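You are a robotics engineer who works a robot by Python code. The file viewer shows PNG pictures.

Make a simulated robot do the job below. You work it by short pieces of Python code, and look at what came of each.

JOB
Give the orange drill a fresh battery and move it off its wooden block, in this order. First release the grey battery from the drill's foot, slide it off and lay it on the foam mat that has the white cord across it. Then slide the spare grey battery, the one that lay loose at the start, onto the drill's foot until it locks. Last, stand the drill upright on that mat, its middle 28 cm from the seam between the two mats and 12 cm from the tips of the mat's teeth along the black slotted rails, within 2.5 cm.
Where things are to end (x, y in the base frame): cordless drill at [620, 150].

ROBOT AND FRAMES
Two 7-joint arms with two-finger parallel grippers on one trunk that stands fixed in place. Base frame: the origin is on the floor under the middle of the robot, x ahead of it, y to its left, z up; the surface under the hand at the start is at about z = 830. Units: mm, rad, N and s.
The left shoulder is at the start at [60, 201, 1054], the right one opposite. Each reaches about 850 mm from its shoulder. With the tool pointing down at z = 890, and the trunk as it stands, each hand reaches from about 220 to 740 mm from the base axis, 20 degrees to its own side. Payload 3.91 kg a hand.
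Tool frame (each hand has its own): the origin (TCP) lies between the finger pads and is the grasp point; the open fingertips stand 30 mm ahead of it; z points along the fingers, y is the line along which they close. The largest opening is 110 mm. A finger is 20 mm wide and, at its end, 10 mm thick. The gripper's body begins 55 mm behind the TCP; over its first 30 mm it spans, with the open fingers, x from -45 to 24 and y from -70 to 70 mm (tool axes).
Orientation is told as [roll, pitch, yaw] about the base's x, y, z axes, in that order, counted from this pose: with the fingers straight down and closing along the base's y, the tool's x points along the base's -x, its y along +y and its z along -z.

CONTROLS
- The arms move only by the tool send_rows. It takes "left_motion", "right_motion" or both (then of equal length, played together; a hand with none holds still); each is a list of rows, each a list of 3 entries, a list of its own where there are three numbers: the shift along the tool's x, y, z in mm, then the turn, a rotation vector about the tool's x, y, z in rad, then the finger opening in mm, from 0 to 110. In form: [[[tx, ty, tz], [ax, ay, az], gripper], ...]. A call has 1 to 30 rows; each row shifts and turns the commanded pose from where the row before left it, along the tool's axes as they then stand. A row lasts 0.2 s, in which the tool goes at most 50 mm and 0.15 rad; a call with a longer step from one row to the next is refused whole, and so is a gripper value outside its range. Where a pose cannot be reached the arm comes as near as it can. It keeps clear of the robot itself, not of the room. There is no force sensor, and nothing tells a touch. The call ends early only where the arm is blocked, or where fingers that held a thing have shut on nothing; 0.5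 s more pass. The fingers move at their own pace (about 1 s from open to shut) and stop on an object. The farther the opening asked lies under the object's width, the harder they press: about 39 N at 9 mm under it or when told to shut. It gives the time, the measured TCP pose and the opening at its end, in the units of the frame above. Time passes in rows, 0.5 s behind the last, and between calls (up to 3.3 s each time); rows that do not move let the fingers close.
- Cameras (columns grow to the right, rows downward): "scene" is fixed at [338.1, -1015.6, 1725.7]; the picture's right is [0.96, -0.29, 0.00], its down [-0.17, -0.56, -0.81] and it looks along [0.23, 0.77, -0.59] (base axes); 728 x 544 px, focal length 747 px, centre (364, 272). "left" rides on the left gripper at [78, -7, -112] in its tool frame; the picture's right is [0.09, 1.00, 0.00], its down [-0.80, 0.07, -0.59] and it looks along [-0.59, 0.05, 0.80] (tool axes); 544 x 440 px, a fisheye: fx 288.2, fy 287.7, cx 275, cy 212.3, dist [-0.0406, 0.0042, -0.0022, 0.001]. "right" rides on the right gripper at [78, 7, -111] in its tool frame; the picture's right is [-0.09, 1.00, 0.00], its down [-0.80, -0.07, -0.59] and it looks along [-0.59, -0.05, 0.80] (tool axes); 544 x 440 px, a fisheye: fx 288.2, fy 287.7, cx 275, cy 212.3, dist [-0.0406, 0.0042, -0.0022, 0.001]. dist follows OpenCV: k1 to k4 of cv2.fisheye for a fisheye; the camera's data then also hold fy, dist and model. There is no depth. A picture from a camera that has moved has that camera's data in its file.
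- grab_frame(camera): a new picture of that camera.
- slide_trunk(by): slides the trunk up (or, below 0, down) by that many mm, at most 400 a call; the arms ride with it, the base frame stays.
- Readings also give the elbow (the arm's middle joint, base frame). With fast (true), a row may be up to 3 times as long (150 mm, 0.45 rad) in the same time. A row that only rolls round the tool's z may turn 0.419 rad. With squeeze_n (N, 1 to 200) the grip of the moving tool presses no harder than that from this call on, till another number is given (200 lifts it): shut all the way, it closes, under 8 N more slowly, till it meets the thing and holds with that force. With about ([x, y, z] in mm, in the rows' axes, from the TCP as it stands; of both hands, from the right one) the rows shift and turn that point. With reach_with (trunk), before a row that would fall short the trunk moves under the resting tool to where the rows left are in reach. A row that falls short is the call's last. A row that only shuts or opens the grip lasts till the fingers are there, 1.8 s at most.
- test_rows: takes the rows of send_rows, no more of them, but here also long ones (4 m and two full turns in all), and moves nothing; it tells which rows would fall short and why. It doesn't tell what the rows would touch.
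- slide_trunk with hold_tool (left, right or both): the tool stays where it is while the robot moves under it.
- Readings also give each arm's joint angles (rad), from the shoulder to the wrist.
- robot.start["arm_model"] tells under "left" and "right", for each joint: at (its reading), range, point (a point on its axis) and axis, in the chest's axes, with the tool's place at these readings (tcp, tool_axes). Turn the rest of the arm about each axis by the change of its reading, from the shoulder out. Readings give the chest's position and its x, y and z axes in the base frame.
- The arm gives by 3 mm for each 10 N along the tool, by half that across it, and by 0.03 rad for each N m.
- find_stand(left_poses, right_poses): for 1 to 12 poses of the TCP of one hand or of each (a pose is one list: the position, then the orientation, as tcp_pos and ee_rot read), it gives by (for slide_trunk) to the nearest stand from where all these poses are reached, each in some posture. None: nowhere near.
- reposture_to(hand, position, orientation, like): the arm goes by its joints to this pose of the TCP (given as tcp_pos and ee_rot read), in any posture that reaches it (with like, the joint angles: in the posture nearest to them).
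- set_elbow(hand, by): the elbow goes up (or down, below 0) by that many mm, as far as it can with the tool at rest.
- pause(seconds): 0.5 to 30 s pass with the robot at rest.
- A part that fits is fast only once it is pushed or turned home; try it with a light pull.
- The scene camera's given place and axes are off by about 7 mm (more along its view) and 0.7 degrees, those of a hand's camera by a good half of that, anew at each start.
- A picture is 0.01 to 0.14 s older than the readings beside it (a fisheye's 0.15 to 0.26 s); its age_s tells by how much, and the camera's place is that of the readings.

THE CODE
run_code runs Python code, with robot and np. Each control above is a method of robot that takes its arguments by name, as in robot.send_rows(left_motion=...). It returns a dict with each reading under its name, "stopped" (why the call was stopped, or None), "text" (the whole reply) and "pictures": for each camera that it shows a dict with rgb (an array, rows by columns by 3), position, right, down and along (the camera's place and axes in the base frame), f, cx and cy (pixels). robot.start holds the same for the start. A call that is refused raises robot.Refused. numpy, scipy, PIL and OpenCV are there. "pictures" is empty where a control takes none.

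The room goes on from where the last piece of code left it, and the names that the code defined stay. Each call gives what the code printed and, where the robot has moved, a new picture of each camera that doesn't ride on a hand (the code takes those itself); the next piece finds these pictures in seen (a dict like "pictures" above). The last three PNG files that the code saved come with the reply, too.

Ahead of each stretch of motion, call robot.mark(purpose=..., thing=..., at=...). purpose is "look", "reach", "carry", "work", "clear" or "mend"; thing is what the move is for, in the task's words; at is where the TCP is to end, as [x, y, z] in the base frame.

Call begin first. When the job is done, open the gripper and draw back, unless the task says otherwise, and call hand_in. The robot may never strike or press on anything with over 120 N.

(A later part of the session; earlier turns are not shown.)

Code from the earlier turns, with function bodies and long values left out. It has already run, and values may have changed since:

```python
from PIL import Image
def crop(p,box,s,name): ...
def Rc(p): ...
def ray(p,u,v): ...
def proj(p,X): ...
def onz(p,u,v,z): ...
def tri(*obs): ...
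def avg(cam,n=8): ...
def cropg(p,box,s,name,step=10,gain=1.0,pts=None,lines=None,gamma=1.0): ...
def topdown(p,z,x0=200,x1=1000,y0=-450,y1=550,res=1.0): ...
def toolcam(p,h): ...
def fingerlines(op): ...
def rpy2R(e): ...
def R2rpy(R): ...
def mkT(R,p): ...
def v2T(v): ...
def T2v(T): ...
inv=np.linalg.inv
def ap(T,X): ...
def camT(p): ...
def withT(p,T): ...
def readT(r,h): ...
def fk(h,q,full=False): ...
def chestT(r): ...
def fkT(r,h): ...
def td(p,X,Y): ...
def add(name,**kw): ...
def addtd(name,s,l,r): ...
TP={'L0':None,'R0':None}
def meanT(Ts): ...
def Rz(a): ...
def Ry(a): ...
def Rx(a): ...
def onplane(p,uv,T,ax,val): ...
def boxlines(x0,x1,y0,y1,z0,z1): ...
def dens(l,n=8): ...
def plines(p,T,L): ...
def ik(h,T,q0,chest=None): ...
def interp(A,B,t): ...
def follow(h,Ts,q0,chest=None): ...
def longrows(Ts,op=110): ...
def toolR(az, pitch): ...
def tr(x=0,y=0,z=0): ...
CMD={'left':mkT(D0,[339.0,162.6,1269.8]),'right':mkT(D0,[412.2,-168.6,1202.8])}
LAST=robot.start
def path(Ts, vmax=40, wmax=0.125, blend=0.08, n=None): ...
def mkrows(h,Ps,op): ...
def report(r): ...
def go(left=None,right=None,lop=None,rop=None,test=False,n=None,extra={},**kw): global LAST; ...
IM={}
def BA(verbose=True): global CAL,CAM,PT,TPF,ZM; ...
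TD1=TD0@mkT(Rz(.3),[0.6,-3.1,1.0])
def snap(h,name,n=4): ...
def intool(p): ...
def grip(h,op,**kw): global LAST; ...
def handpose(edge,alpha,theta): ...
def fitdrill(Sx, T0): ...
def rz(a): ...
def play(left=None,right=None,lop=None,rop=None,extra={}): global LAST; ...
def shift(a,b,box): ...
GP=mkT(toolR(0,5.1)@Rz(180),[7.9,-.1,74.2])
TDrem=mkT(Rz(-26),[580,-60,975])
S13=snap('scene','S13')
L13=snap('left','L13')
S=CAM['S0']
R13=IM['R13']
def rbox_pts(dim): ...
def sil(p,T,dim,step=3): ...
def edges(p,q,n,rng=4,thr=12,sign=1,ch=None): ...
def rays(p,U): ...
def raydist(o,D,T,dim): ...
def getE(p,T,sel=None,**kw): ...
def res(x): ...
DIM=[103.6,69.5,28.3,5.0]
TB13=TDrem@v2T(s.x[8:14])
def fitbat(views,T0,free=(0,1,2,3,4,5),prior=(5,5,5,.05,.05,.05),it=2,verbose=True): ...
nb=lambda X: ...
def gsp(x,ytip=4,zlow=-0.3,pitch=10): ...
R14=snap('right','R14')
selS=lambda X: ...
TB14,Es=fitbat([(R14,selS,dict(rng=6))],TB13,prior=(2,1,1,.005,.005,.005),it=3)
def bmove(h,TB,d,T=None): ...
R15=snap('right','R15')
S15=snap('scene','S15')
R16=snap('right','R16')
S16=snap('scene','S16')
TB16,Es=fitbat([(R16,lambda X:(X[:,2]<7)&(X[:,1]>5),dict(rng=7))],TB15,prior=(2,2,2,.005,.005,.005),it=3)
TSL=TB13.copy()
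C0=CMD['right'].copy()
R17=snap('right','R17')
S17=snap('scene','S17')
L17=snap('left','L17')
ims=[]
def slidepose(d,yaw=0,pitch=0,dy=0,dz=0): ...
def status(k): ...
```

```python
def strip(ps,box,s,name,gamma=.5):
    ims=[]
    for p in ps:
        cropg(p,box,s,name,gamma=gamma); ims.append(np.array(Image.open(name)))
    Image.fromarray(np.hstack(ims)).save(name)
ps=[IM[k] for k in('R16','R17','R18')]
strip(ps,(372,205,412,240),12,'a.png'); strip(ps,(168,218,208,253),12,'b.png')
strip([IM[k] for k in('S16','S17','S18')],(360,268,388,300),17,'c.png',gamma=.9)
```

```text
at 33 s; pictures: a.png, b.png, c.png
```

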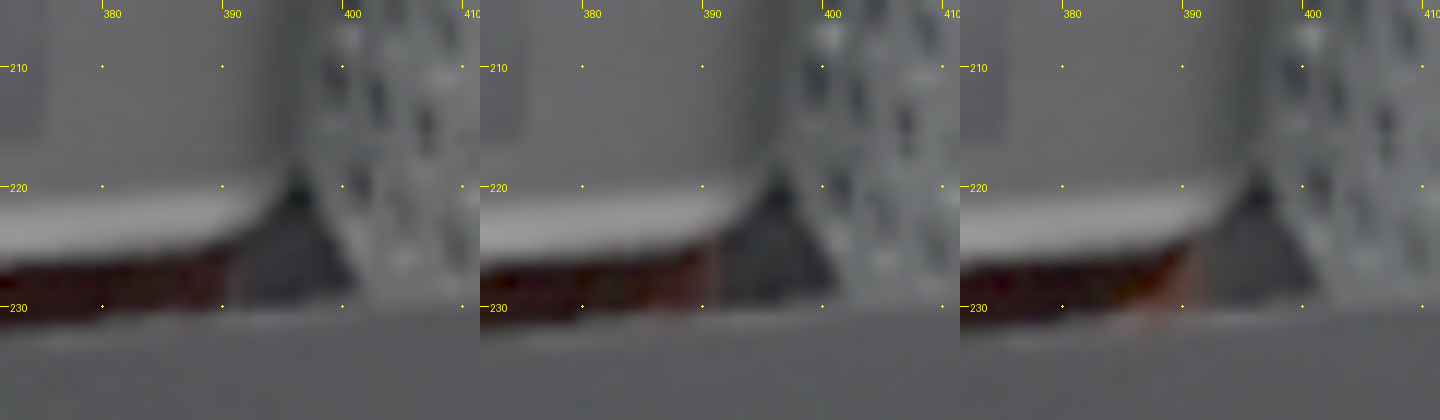

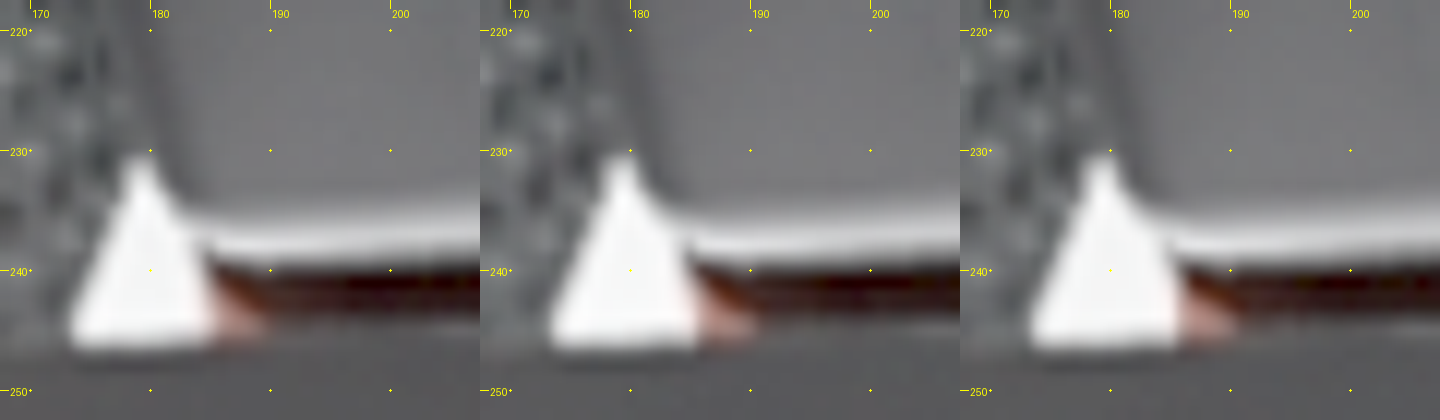

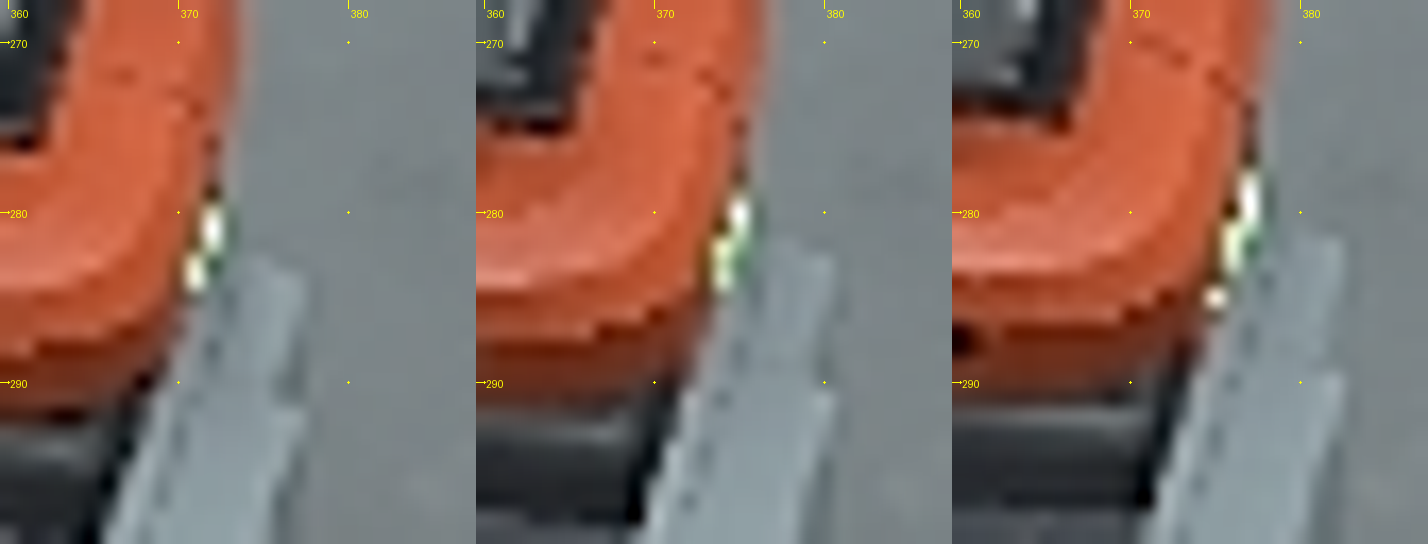

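```python
for uv,x in [((396.7,219),-51.9),((401.3,228.5),-51.9),((178.3,231.5),52.9),((173.2,245),52.9),((376.8,146.3),-51.9),((188.3,161.5),52.9)]:
    print(onplane(R16,uv,TB16,0,x), onplane(R16,uv,TP['R16'],1,-np.sign(x)*52.4))
print('foot lower edge',[onplane(R14,uv,TB14,1,-35.5) for uv in[(230,214.8),(290,212),(345,207)]],[onplane(R13,uv,TB13,1,-35.5) for uv in[(240,184),(290,181),(340,176.7)]])
print('batt top edge',[onplane(R14,uv,TB14,1,-31) for uv in[(230,207),(290,203),(345,198.7)]])
TA=TD1@v2T([-.4,.1,.6,0,0,-.006])
print('rear view',[onplane(IM['L2'],uv,TA,0,x) for uv,x in[((272,96),-54),((272,93),-50),((221.5,90),-48),((323,98),-48),((213,90),-40),((331,101),-40)]])
cropg(R13,(340,140,420,220),14,'a.png',gamma=.4); cropg(R14,(340,165,420,245),14,'b.png',gamma=.4)
cropg(L13,(400,180,544,380),6,'c.png',gamma=.7)
```

```text
[-51.9   -31.003  26.238] [ -9.675  52.4   -10.677]
[-51.9   -37.81   27.547] [ -9.762  52.4   -17.61 ]
[ 52.9   -30.166  24.431] [ -8.477 -52.4    -9.533]
[ 52.9   -39.589  26.17 ] [ -8.531 -52.4   -19.113]
[-51.9     4.655  -0.035] [ 9.795 52.4   29.282]
[52.9    4.967 -0.352] [  9.82  -52.4    29.221]
foot lower edge [array([ 31.084, -35.5  ,  32.044]), array([ -2.216, -35.5  ,  32.985]), array([-32.772, -35.5  ,  32.352])] [array([ 32.547, -35.5  ,  31.025]), array([  1.331, -35.5  ,  31.797]), array([-30.022, -35.5  ,  31.236])]
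batt top edge [array([ 31.384, -31.   ,  29.354]), array([ -2.559, -31.   ,  29.662]), array([-33.635, -31.   ,  29.404])]
rear view [array([-54.   ,  -0.398,  30.683]), array([-50.   ,  -0.443,  29.387]), array([-48.   , -20.852,  29.261]), array([-48.   ,  20.369,  29.09 ]), array([-40.   , -25.875,  29.132]), array([-40.   ,  25.594,  29.701])]
at 33 s; pictures: a.png, b.png, c.png
```

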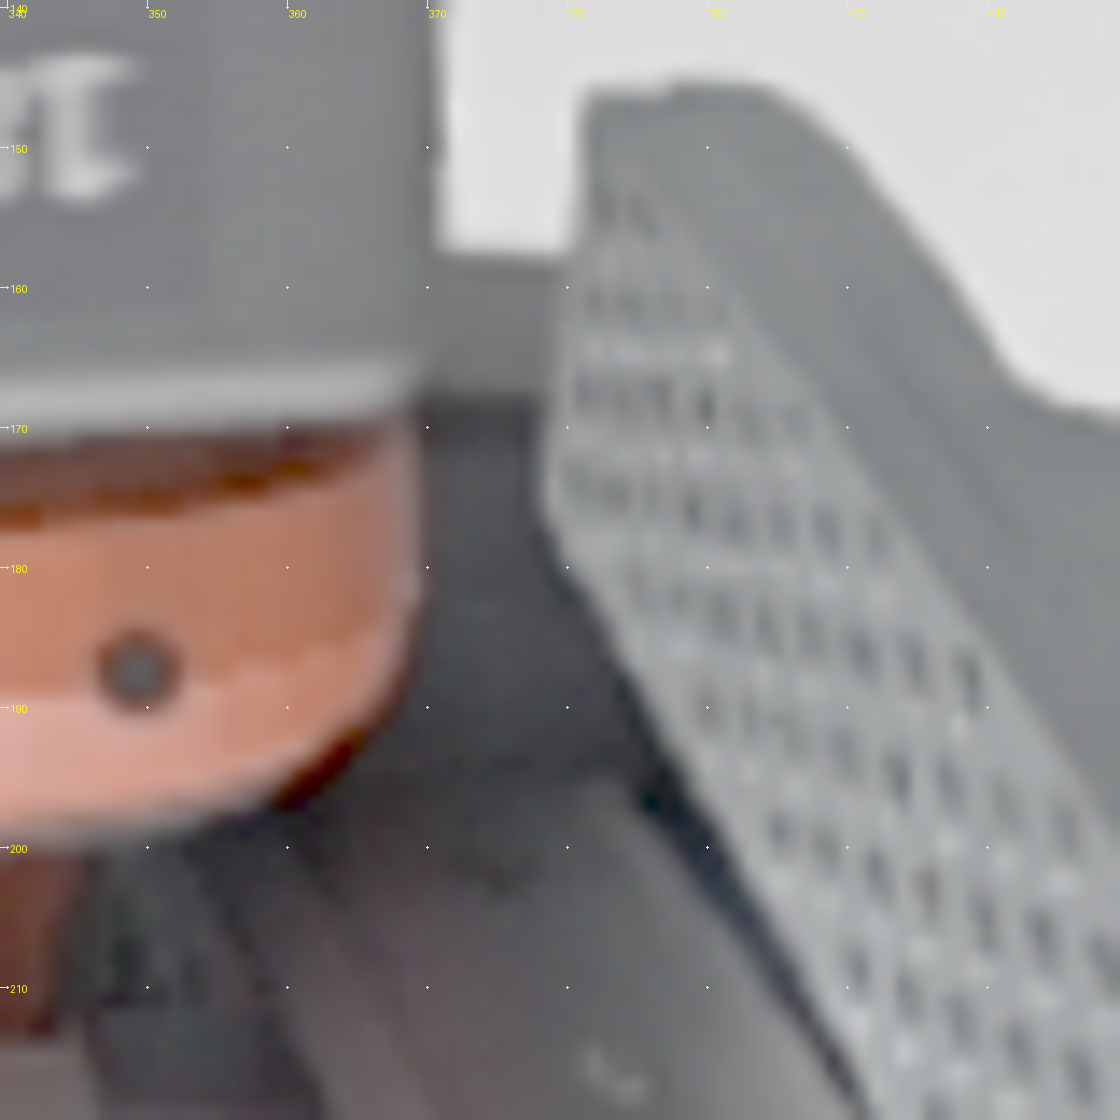

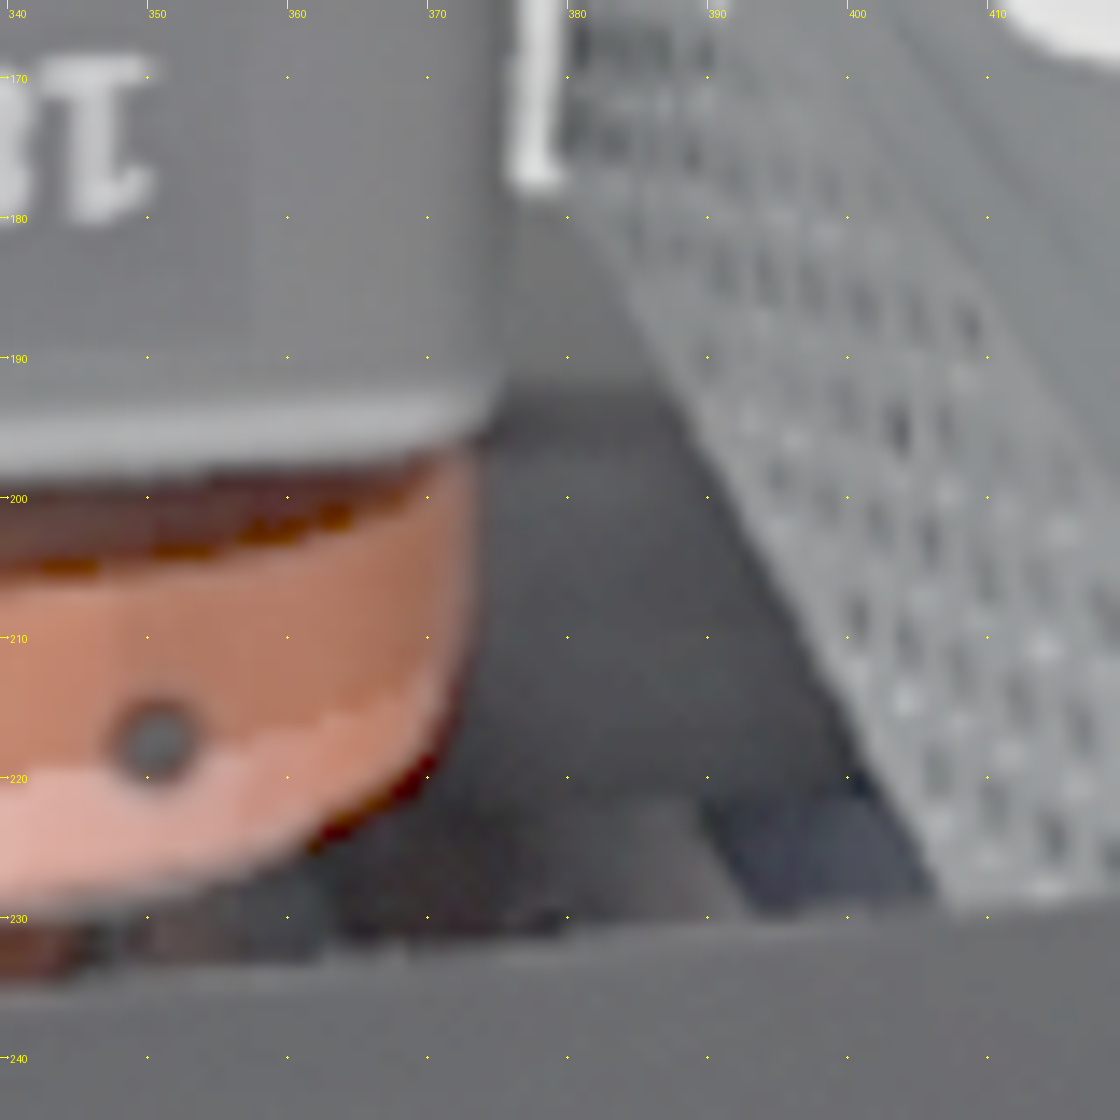

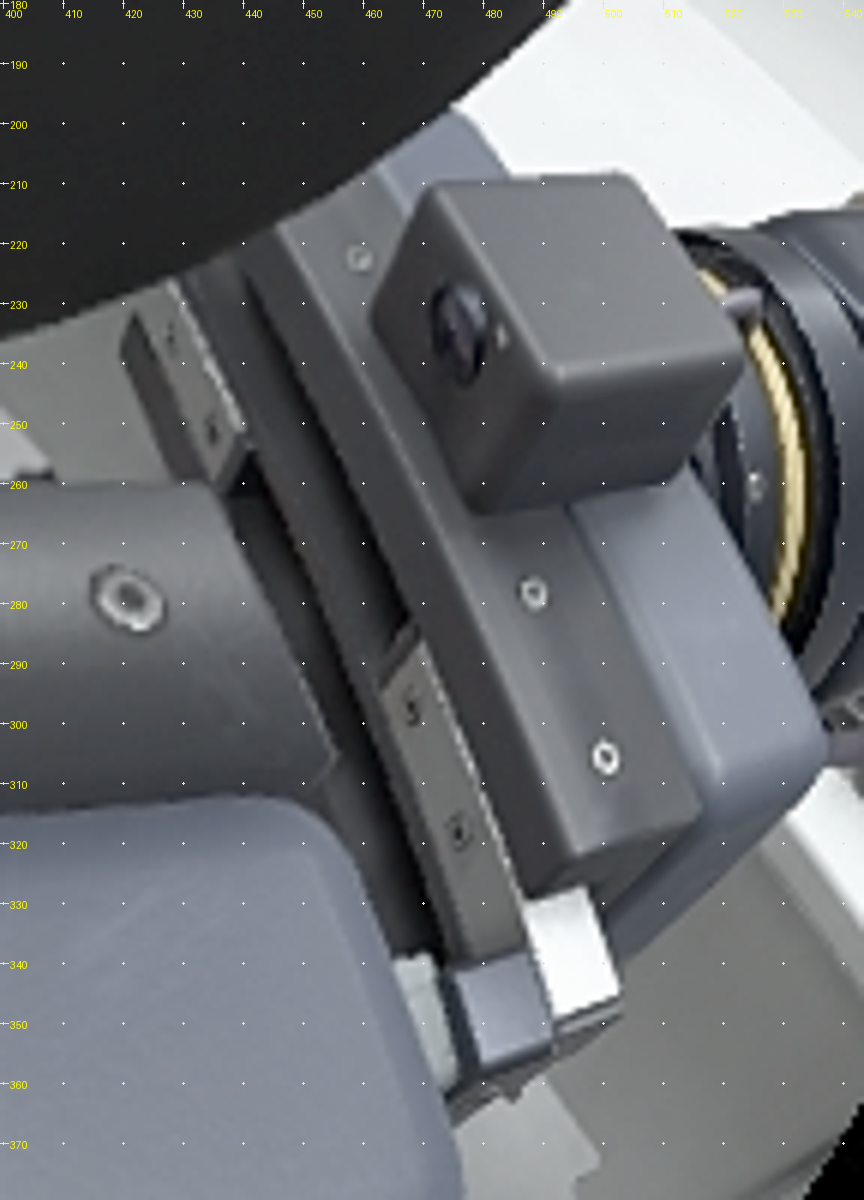

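```python
r=go(right=[slidepose(24,-.022,0.0)],n=4)
status(19)
strip([IM[k] for k in('R16','R18','R19')],(168,218,208,253),12,'a.png')
```

```text
left cmd [ 587.1  -63.6 1049.2] read-cmd [ 0.3 -0.1  0.6] [0.002 0.002 0.003] fk-cmd [-2.5  0.4  0.6] [ 0.001 -0.     0.002] op 35.7 
   q [0.117, 0.997, 0.782, 1.883, 0.148, -0.948, 2.107] elbow [341.6, 294.7, 1214.9]
right cmd [593.8 -89.  989.8] read-cmd [-0.9 -0.8  0.2] [-0.005  0.001 -0.001] fk-cmd [-4.3  1.9 -1. ] [-0.004  0.     0.002] op 104.7 
   q [0.202, 0.798, 0.058, 1.644, 1.473, 0.941, -2.505] elbow [297.0, -326.9, 1259.9]
t 34.0 stopped None chest [2.1, 0.6, 1052.6]
foot (array([-0.6 , -0.68]), 0.928) head (array([-1.01, -0.5 ]), 0.952) inhand (array([0.61, 0.18]), 0.955) bat in hand (array([0.02, 0.02]), 0.996)
at 34 s; pictures: scene, b.png, c.png, a.png
```

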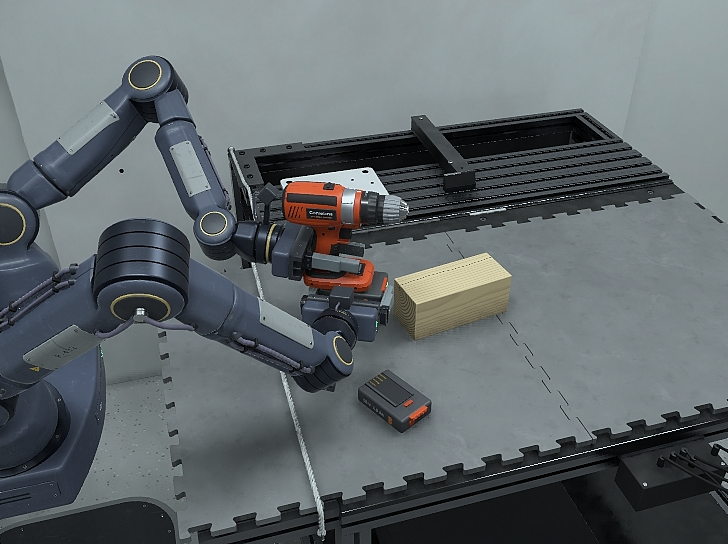

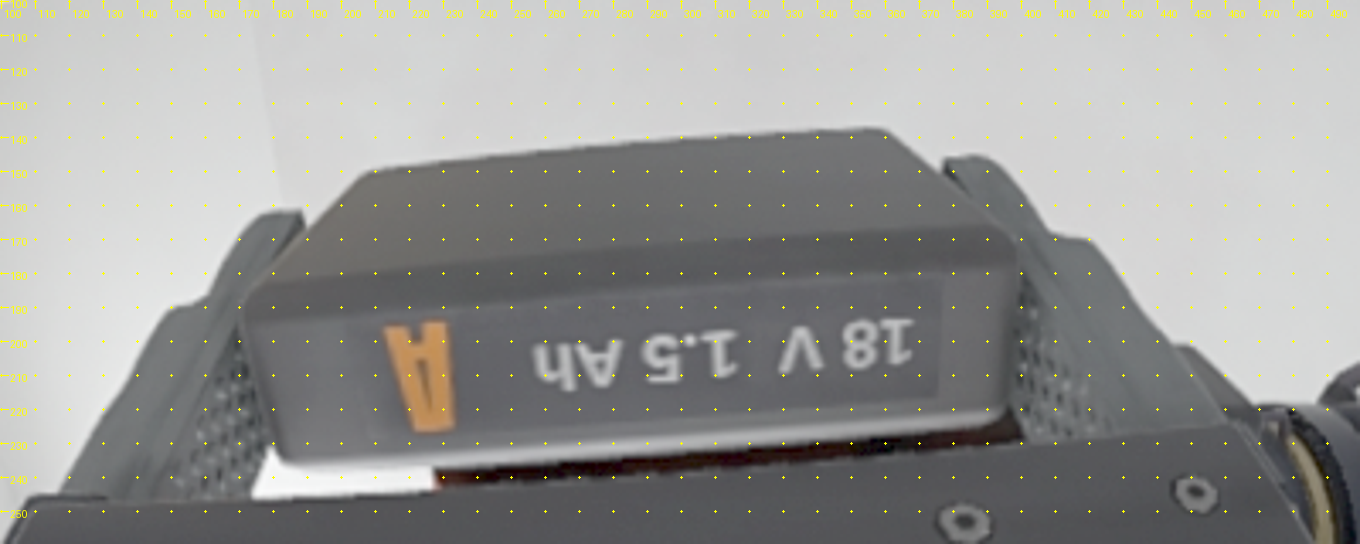

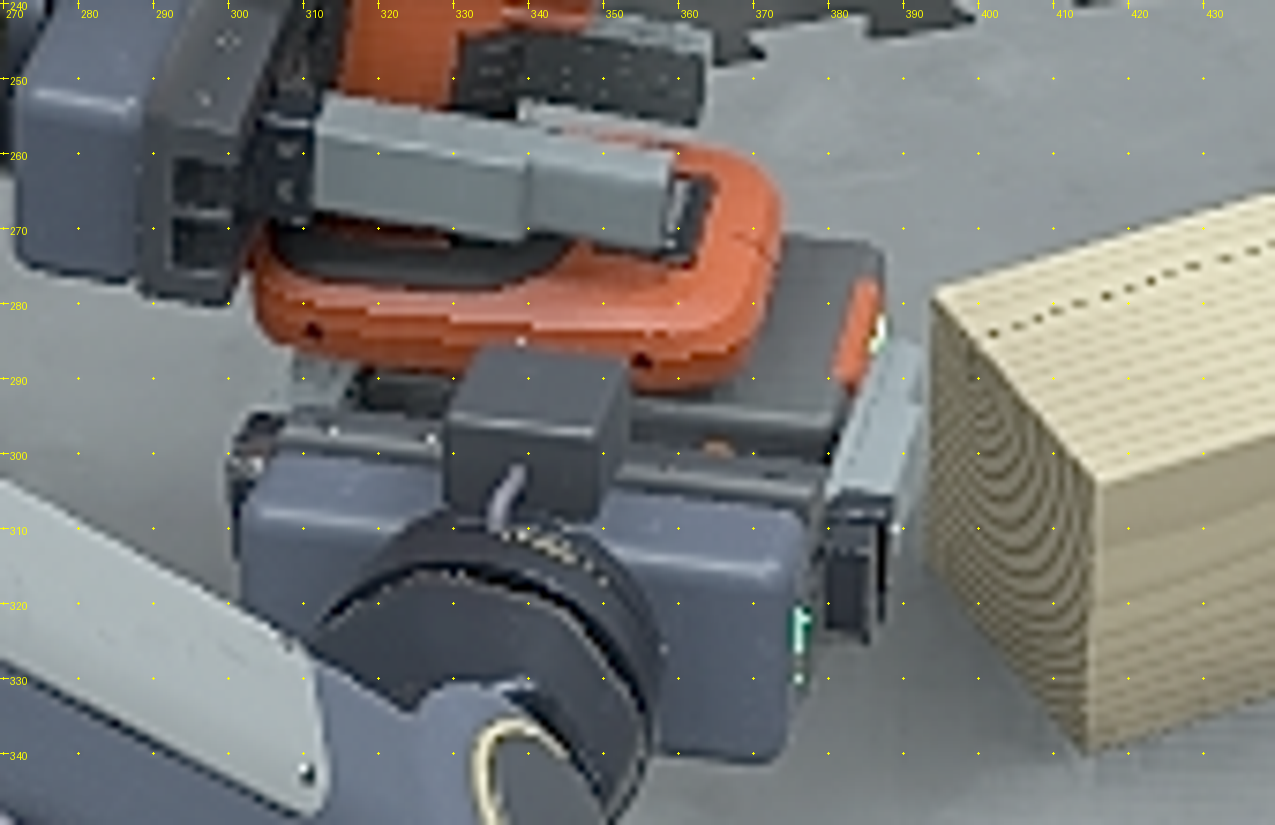

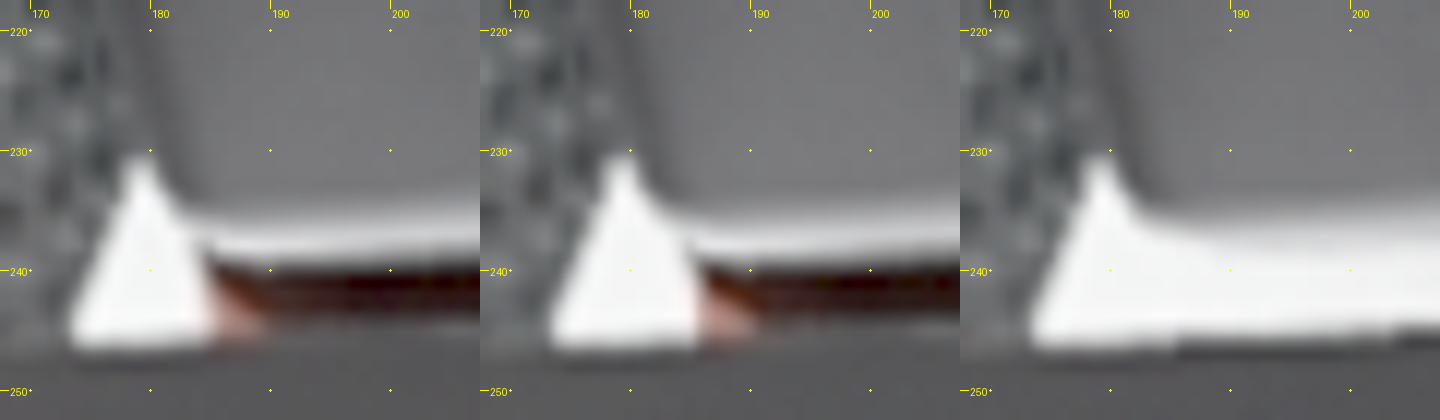

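```python
r=go(right=[slidepose(45,0,0,0,-.3),slidepose(114,0,0,0,-.3)],vmax=18)
status(20)
cropg(IM['R20'],(0,0,544,440),2.2,'b.png',step=50,gamma=.7)
cropg(IM['S20'],(270,170,460,350),6.5,'c.png',gamma=.7)
```

```text
left cmd [ 587.1  -63.6 1049.2] read-cmd [ 0.4 -0.3  0.4] [0.002 0.002 0.003] fk-cmd [-2.3  0.3  0.4] [ 0.001 -0.     0.002] op 35.7 
   q [0.117, 0.997, 0.782, 1.883, 0.148, -0.948, 2.107] elbow [344.0, 293.5, 1211.5]
right cmd [ 674.6 -128.4  989.2] read-cmd [-0.3 -0.6 -0.5] [-0.004  0.002 -0.002] fk-cmd [-2.7  1.  -0.1] [-0.005  0.001 -0.004] op 104.7 
   q [0.209, 0.967, 0.003, 1.216, 1.3, 1.059, -2.211] elbow [331.8, -321.7, 1215.1]
t 36.3 stopped None chest [2.3, 0.5, 1052.6]
foot (array([ 0.12, -0.39]), 0.935) head (array([-0.69, -0.24]), 0.958) inhand (array([0.61, 0.2 ]), 0.958) bat in hand (array([-0.01, -0.27]), 0.739)
at 36 s; pictures: scene, b.png, c.png
```

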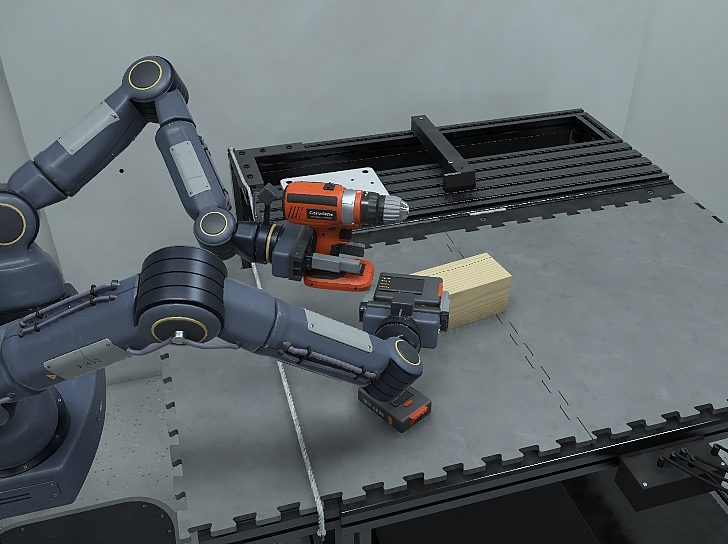

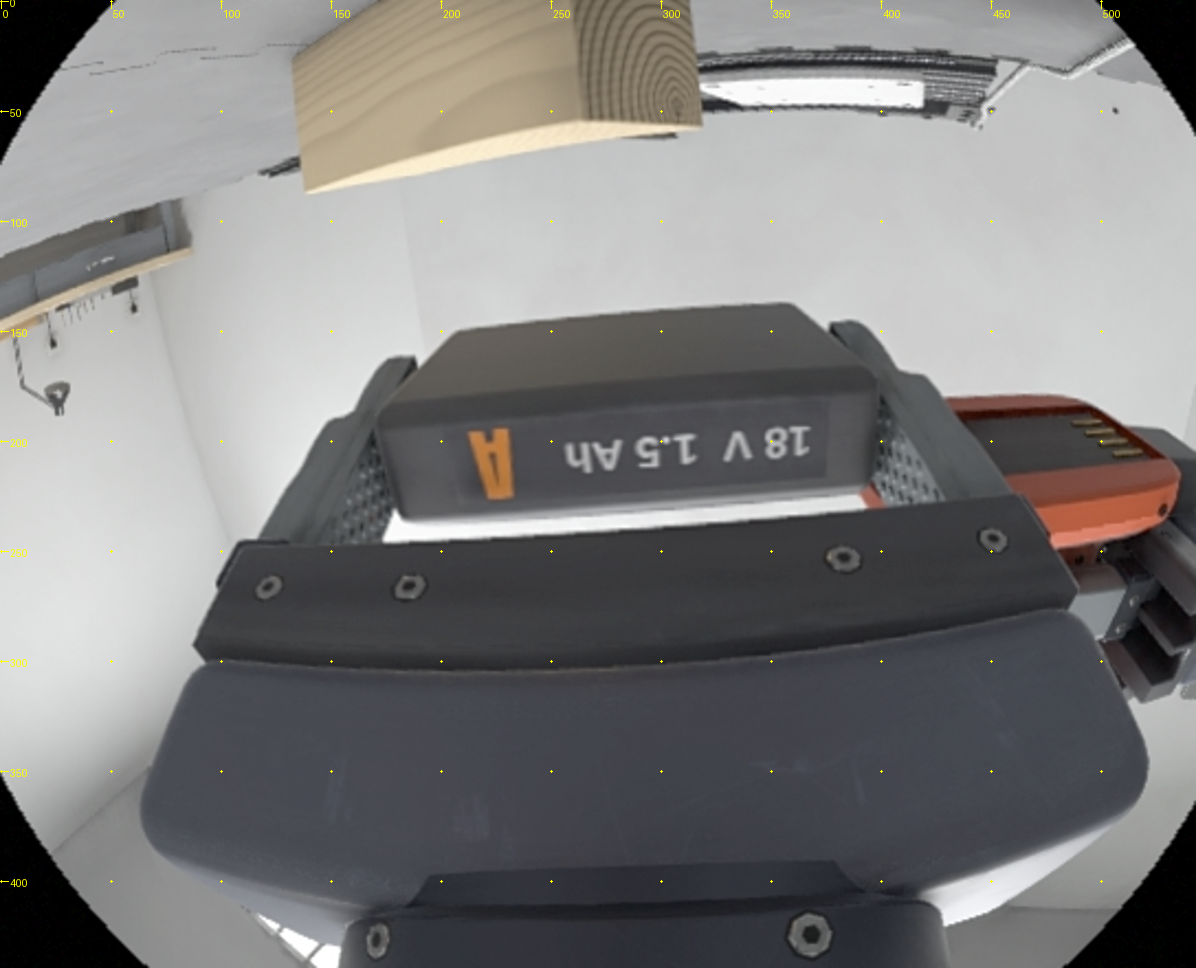

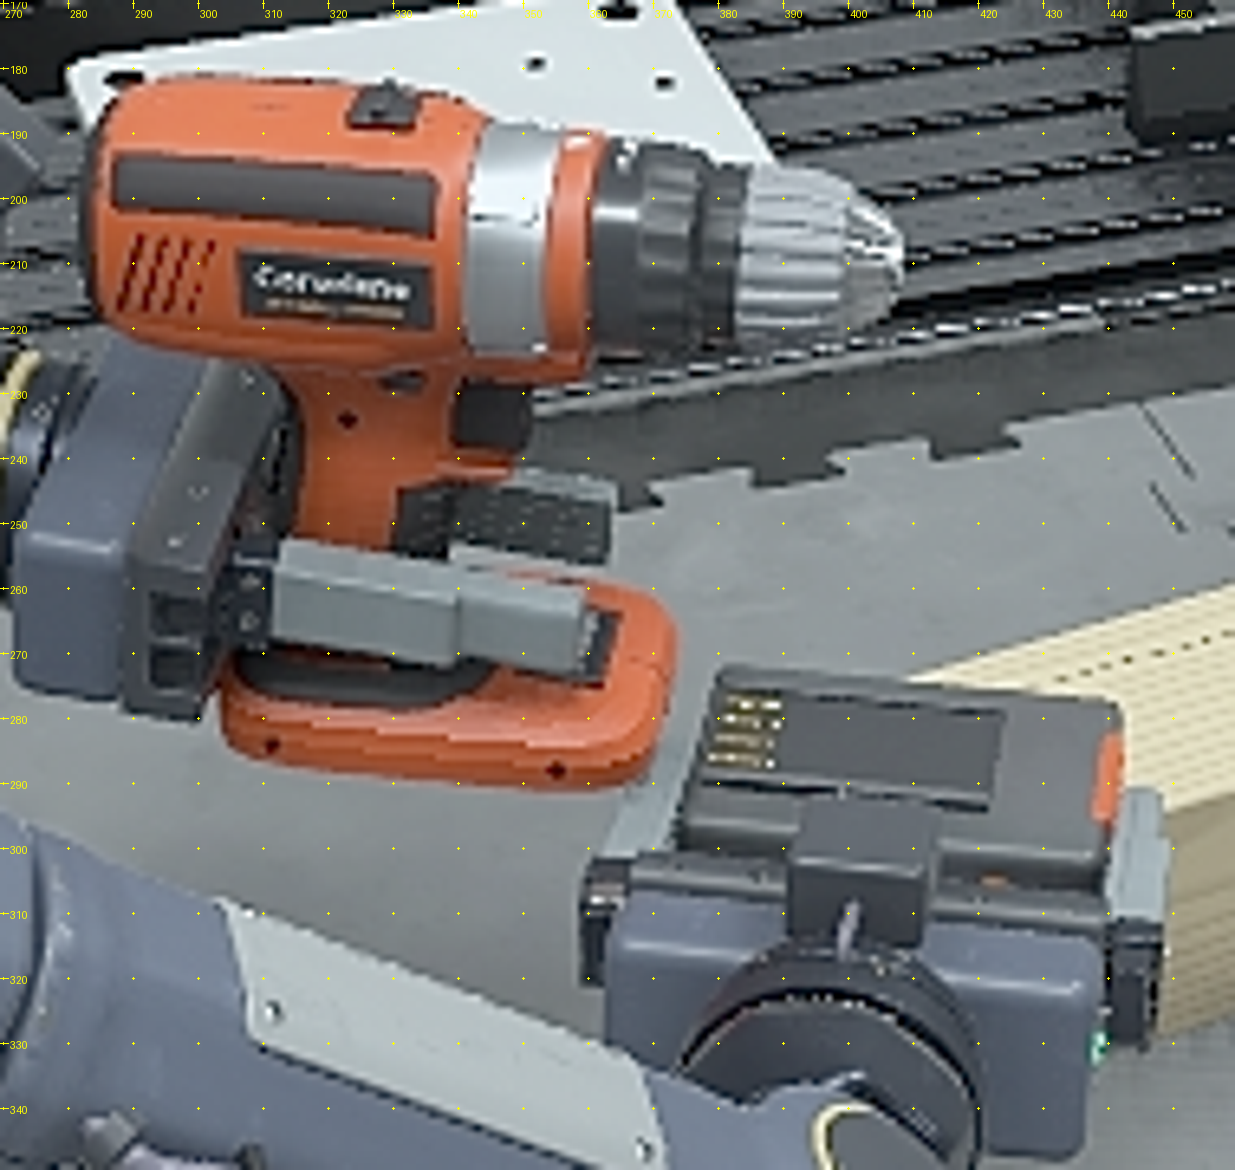

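```python
GSa=inv(TB16)@TP['R16']
TBlay=mkT(Rz(0),[548,-277,830.5])
TDins=mkT(Rz(-85),[598,105,830])
robot.mark(purpose='carry',thing='grey battery from the drill',at=(TBlay@GSa)[:3,3].tolist())
Wr=[mkT(Rz(-8),[585,-240,955])@GSa,tr(z=70)@TBlay@GSa,tr(z=14)@TBlay@GSa]
Wl=[mkT(Rz(-60),[590,40,930])@GP,tr(z=25)@TDins@GP]
Ps=go(right=Wr,left=Wl,vmax=30,test=True)
for T in Ps['right']: print(ap(T,[[86,7,-109],[101,7,-127]]).round().tolist(),(T@inv(GSa))[:3,3].round())
follow('left',[CMD['left']]+Wl,LAST['left_joint angles'])
```

```text
TEST 12 every row is in reach
[[612.0, -242.0, 923.0], [604.0, -261.0, 911.0]] [ 680. -114.  974.]
[[604.0, -263.0, 920.0], [597.0, -281.0, 908.0]] [ 666. -132.  971.]
[[594.0, -289.0, 917.0], [587.0, -309.0, 905.0]] [ 649. -155.  968.]
[[584.0, -316.0, 913.0], [578.0, -335.0, 902.0]] [ 631. -179.  964.]
[[574.0, -342.0, 910.0], [569.0, -362.0, 898.0]] [ 613. -203.  961.]
[[564.0, -368.0, 906.0], [560.0, -388.0, 894.0]] [ 595. -226.  956.]
[[555.0, -389.0, 894.0], [553.0, -409.0, 882.0]] [ 579. -246.  945.]
[[548.0, -405.0, 873.0], [547.0, -425.0, 862.0]] [ 564. -261.  924.]
[[543.0, -418.0, 850.0], [543.0, -438.0, 839.0]] [ 552. -273.  901.]
[[541.0, -422.0, 823.0], [541.0, -442.0, 811.0]] [ 548. -277.  874.]
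[[541.0, -422.0, 801.0], [541.0, -442.0, 789.0]] [ 548. -277.  852.]
[[541.0, -422.0, 794.0], [541.0, -442.0, 782.0]] [ 548. -277.  844.]
left [ 594.   33. 1004.] [ 0.81  1.42  1.33  1.69 -0.6   0.21  2.06] 0.0 [ 290.  448. 1020.]
left [599.  97. 929.] [ 0.81  1.66  1.49  1.18 -0.49  1.1   1.64] 0.0 [293. 420. 941.]
at 36 s; pictures: scene
```

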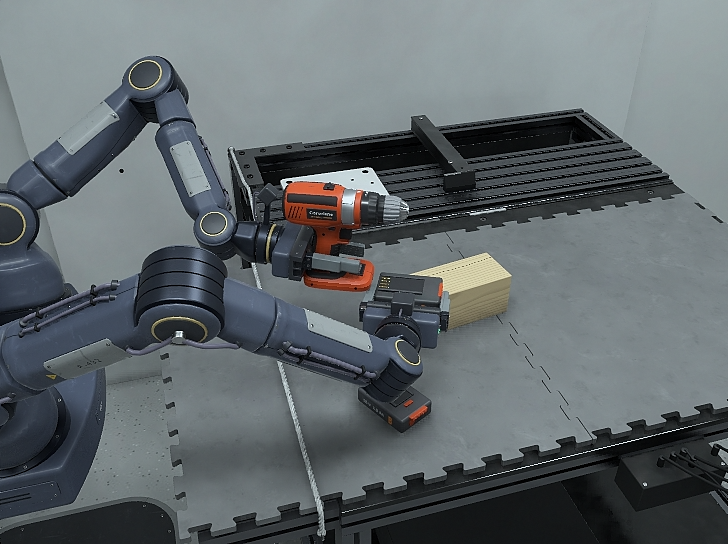

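```python
robot.mark(purpose='carry',thing='grey battery from the drill',at=(TBlay@GSa)[:3,3].tolist())
r=go(right=Wr,left=Wl,vmax=30,n=14)
R21=snap('right','R21'); S21=snap('scene','S21'); L21=snap('left','L21')
print('inhand',shift(L13,L21,(185,50,365,150)),'bat in hand',shift(IM['R20'],R21,(200,185,380,230)))
TB21=TP['R21']@inv(GSa); print(TB21[:3,3],T2v(TB21)[3:])
cropg(R21,(0,0,544,440),2.2,'b.png',step=50,gamma=.7)
cropg(S21,(270,360,470,544),6,'c.png',gamma=.7,lines=[sil(S,TB21,DIM)[0]])
```

```text
left cmd [598.6  97.1 929.2] read-cmd [ 1.2 -0.3  0.4] [ 0.001  0.002 -0.001] fk-cmd [-1.6  0.4  1.5] [-0.001  0.001  0.004] op 35.7 
   q [0.819, 1.733, 1.606, 1.199, -0.637, 1.127, 1.726] elbow [286.7, 411.9, 914.9]
right cmd [ 548.5 -299.2  859.1] read-cmd [-2.2  0.2  2.6] [-0.003  0.005 -0.003] fk-cmd [-3.7  1.   2.4] [-0.003  0.002 -0.003] op 104.7 
   q [0.56, 1.225, -0.108, 0.874, 0.892, 1.773, -2.36] elbow [329.8, -399.2, 1103.8]
t 39.6 stopped None chest [2.4, 0.7, 1052.5]
inhand (array([0.56, 0.42]), 0.978) bat in hand (array([-0.04, -0.3 ]), 0.95)
[ 546.819 -277.345  846.865] [-0.002  0.004 -0.003]
at 40 s; pictures: scene, b.png, c.png
```

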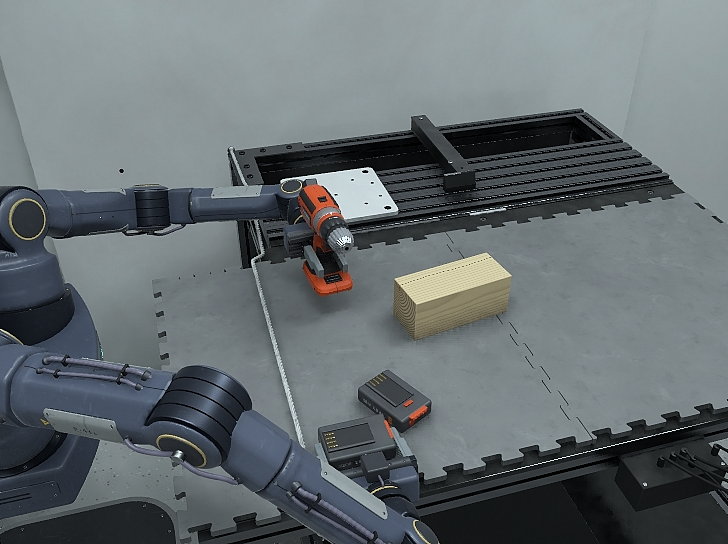

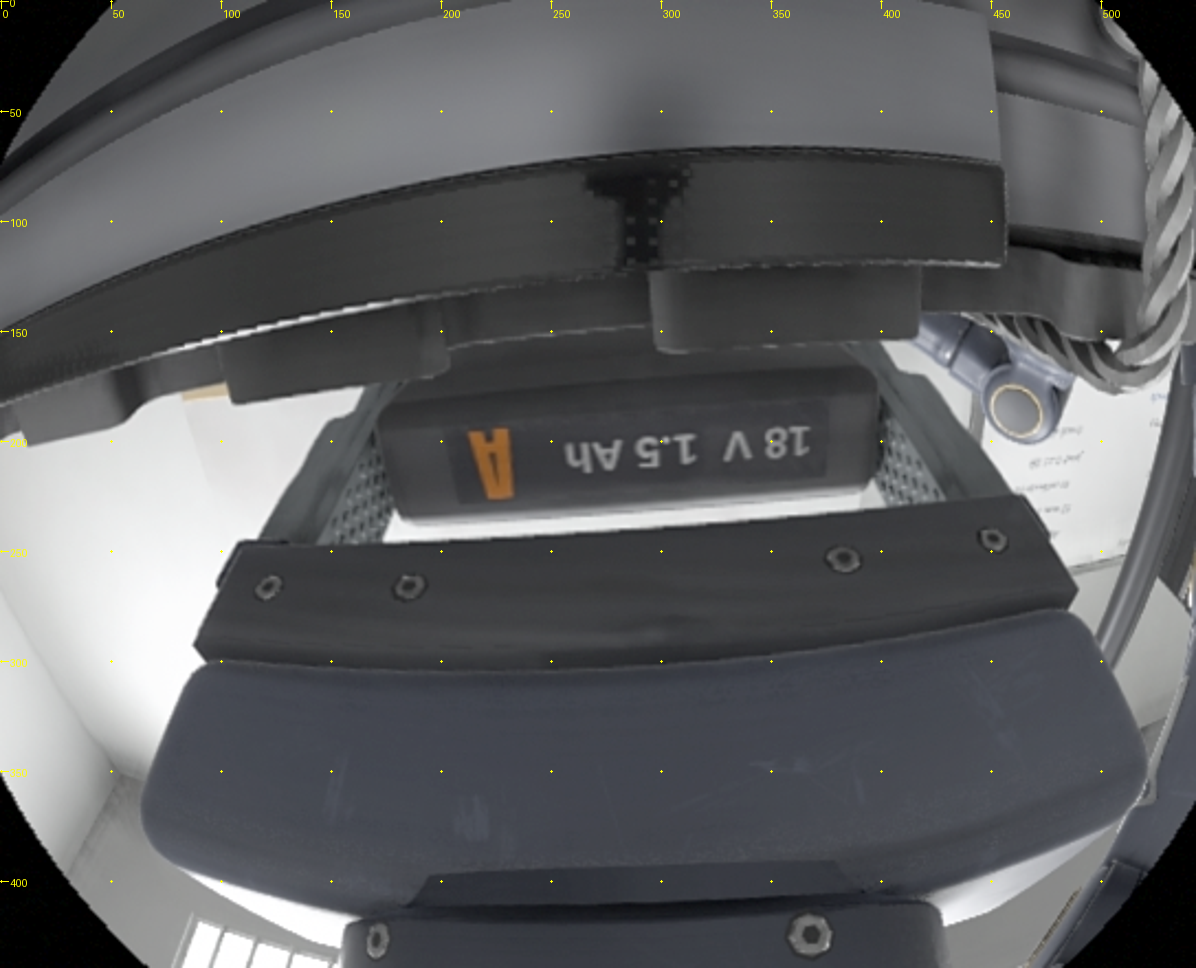

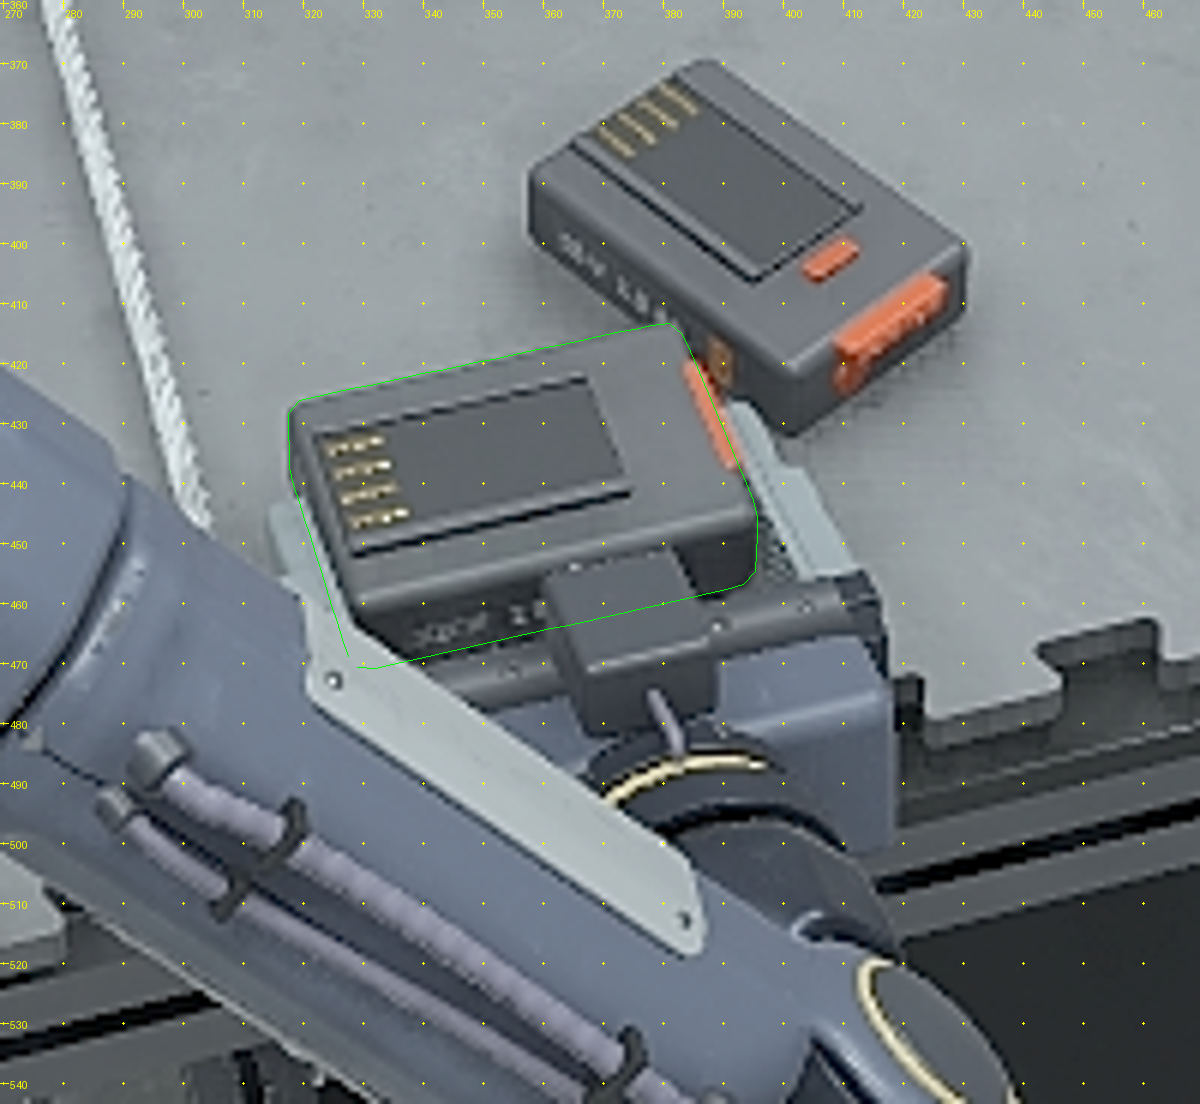

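```python
r=go(right=[tr(0,0,-17)@CMD['right']],n=4)
robot.mark(purpose='clear',thing='grey battery from the drill',at=(tr(z=60)@CMD['right'])[:3,3].tolist())
C=CMD['right']
r=play(right=[C,tr(x=.8)@C,tr(x=2.0)@C,tr(x=2.4)@C],rop=110)
R22=snap('right','R22'); S22=snap('scene','S22')
print('bat in hand',shift(R21,R22,(200,185,380,230)),'vs open',shift(R15,R22,(210,195,380,235)))
cropg(R22,(130,100,470,260),4,'b.png',gamma=.5)
cropg(S22,(270,360,470,544),6,'c.png',gamma=.7,lines=[sil(S,TP['R22']@inv(GSa),DIM)[0]])
```

```text
left cmd [598.6  97.1 929.2] read-cmd [ 0.8 -0.   0.8] [-0.     0.001  0.003] fk-cmd [-2.6  0.1  1.9] [ 0.001 -0.001  0.002] op 35.7 
   q [0.819, 1.733, 1.606, 1.201, -0.639, 1.127, 1.726] elbow [286.7, 411.9, 914.9]
right cmd [ 548.5 -299.2  842.1] read-cmd [-2.6  0.9  2.3] [ 0.001 -0.002  0.002] fk-cmd [-4.9  1.6  2.7] [ 0.    -0.002  0.   ] op 104.7 
   q [0.572, 1.269, -0.103, 0.84, 0.885, 1.773, -2.374] elbow [331.4, -400.9, 1090.5]
t 40.6 stopped None chest [1.8, 1.0, 1052.6]
left cmd [598.6  97.1 929.2] read-cmd [ 1.  -0.   0.6] [-0.001  0.001  0.   ] fk-cmd [-1.8  0.2  1.5] [ 0.001 -0.     0.004] op 35.7 
   q [0.817, 1.733, 1.606, 1.197, -0.639, 1.127, 1.726] elbow [286.7, 411.9, 914.9]
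right cmd [ 550.9 -299.2  842.1] read-cmd [-2.5 -0.1  2. ] [ 0.005 -0.004  0.003] fk-cmd [-4.6  1.6  3.3] [ 0.007 -0.006  0.005] op 109.8 
   q [0.572, 1.281, -0.098, 0.815, 0.887, 1.785, -2.365] elbow [333.9, -400.7, 1087.7]
t 41.8 stopped None chest [1.6, 1.0, 1052.5]
bat in hand (array([ 6.2 , -0.34]), 0.85) vs open (array([-4.18, -5.64]), 0.267)
at 42 s; pictures: scene, b.png, c.png
```

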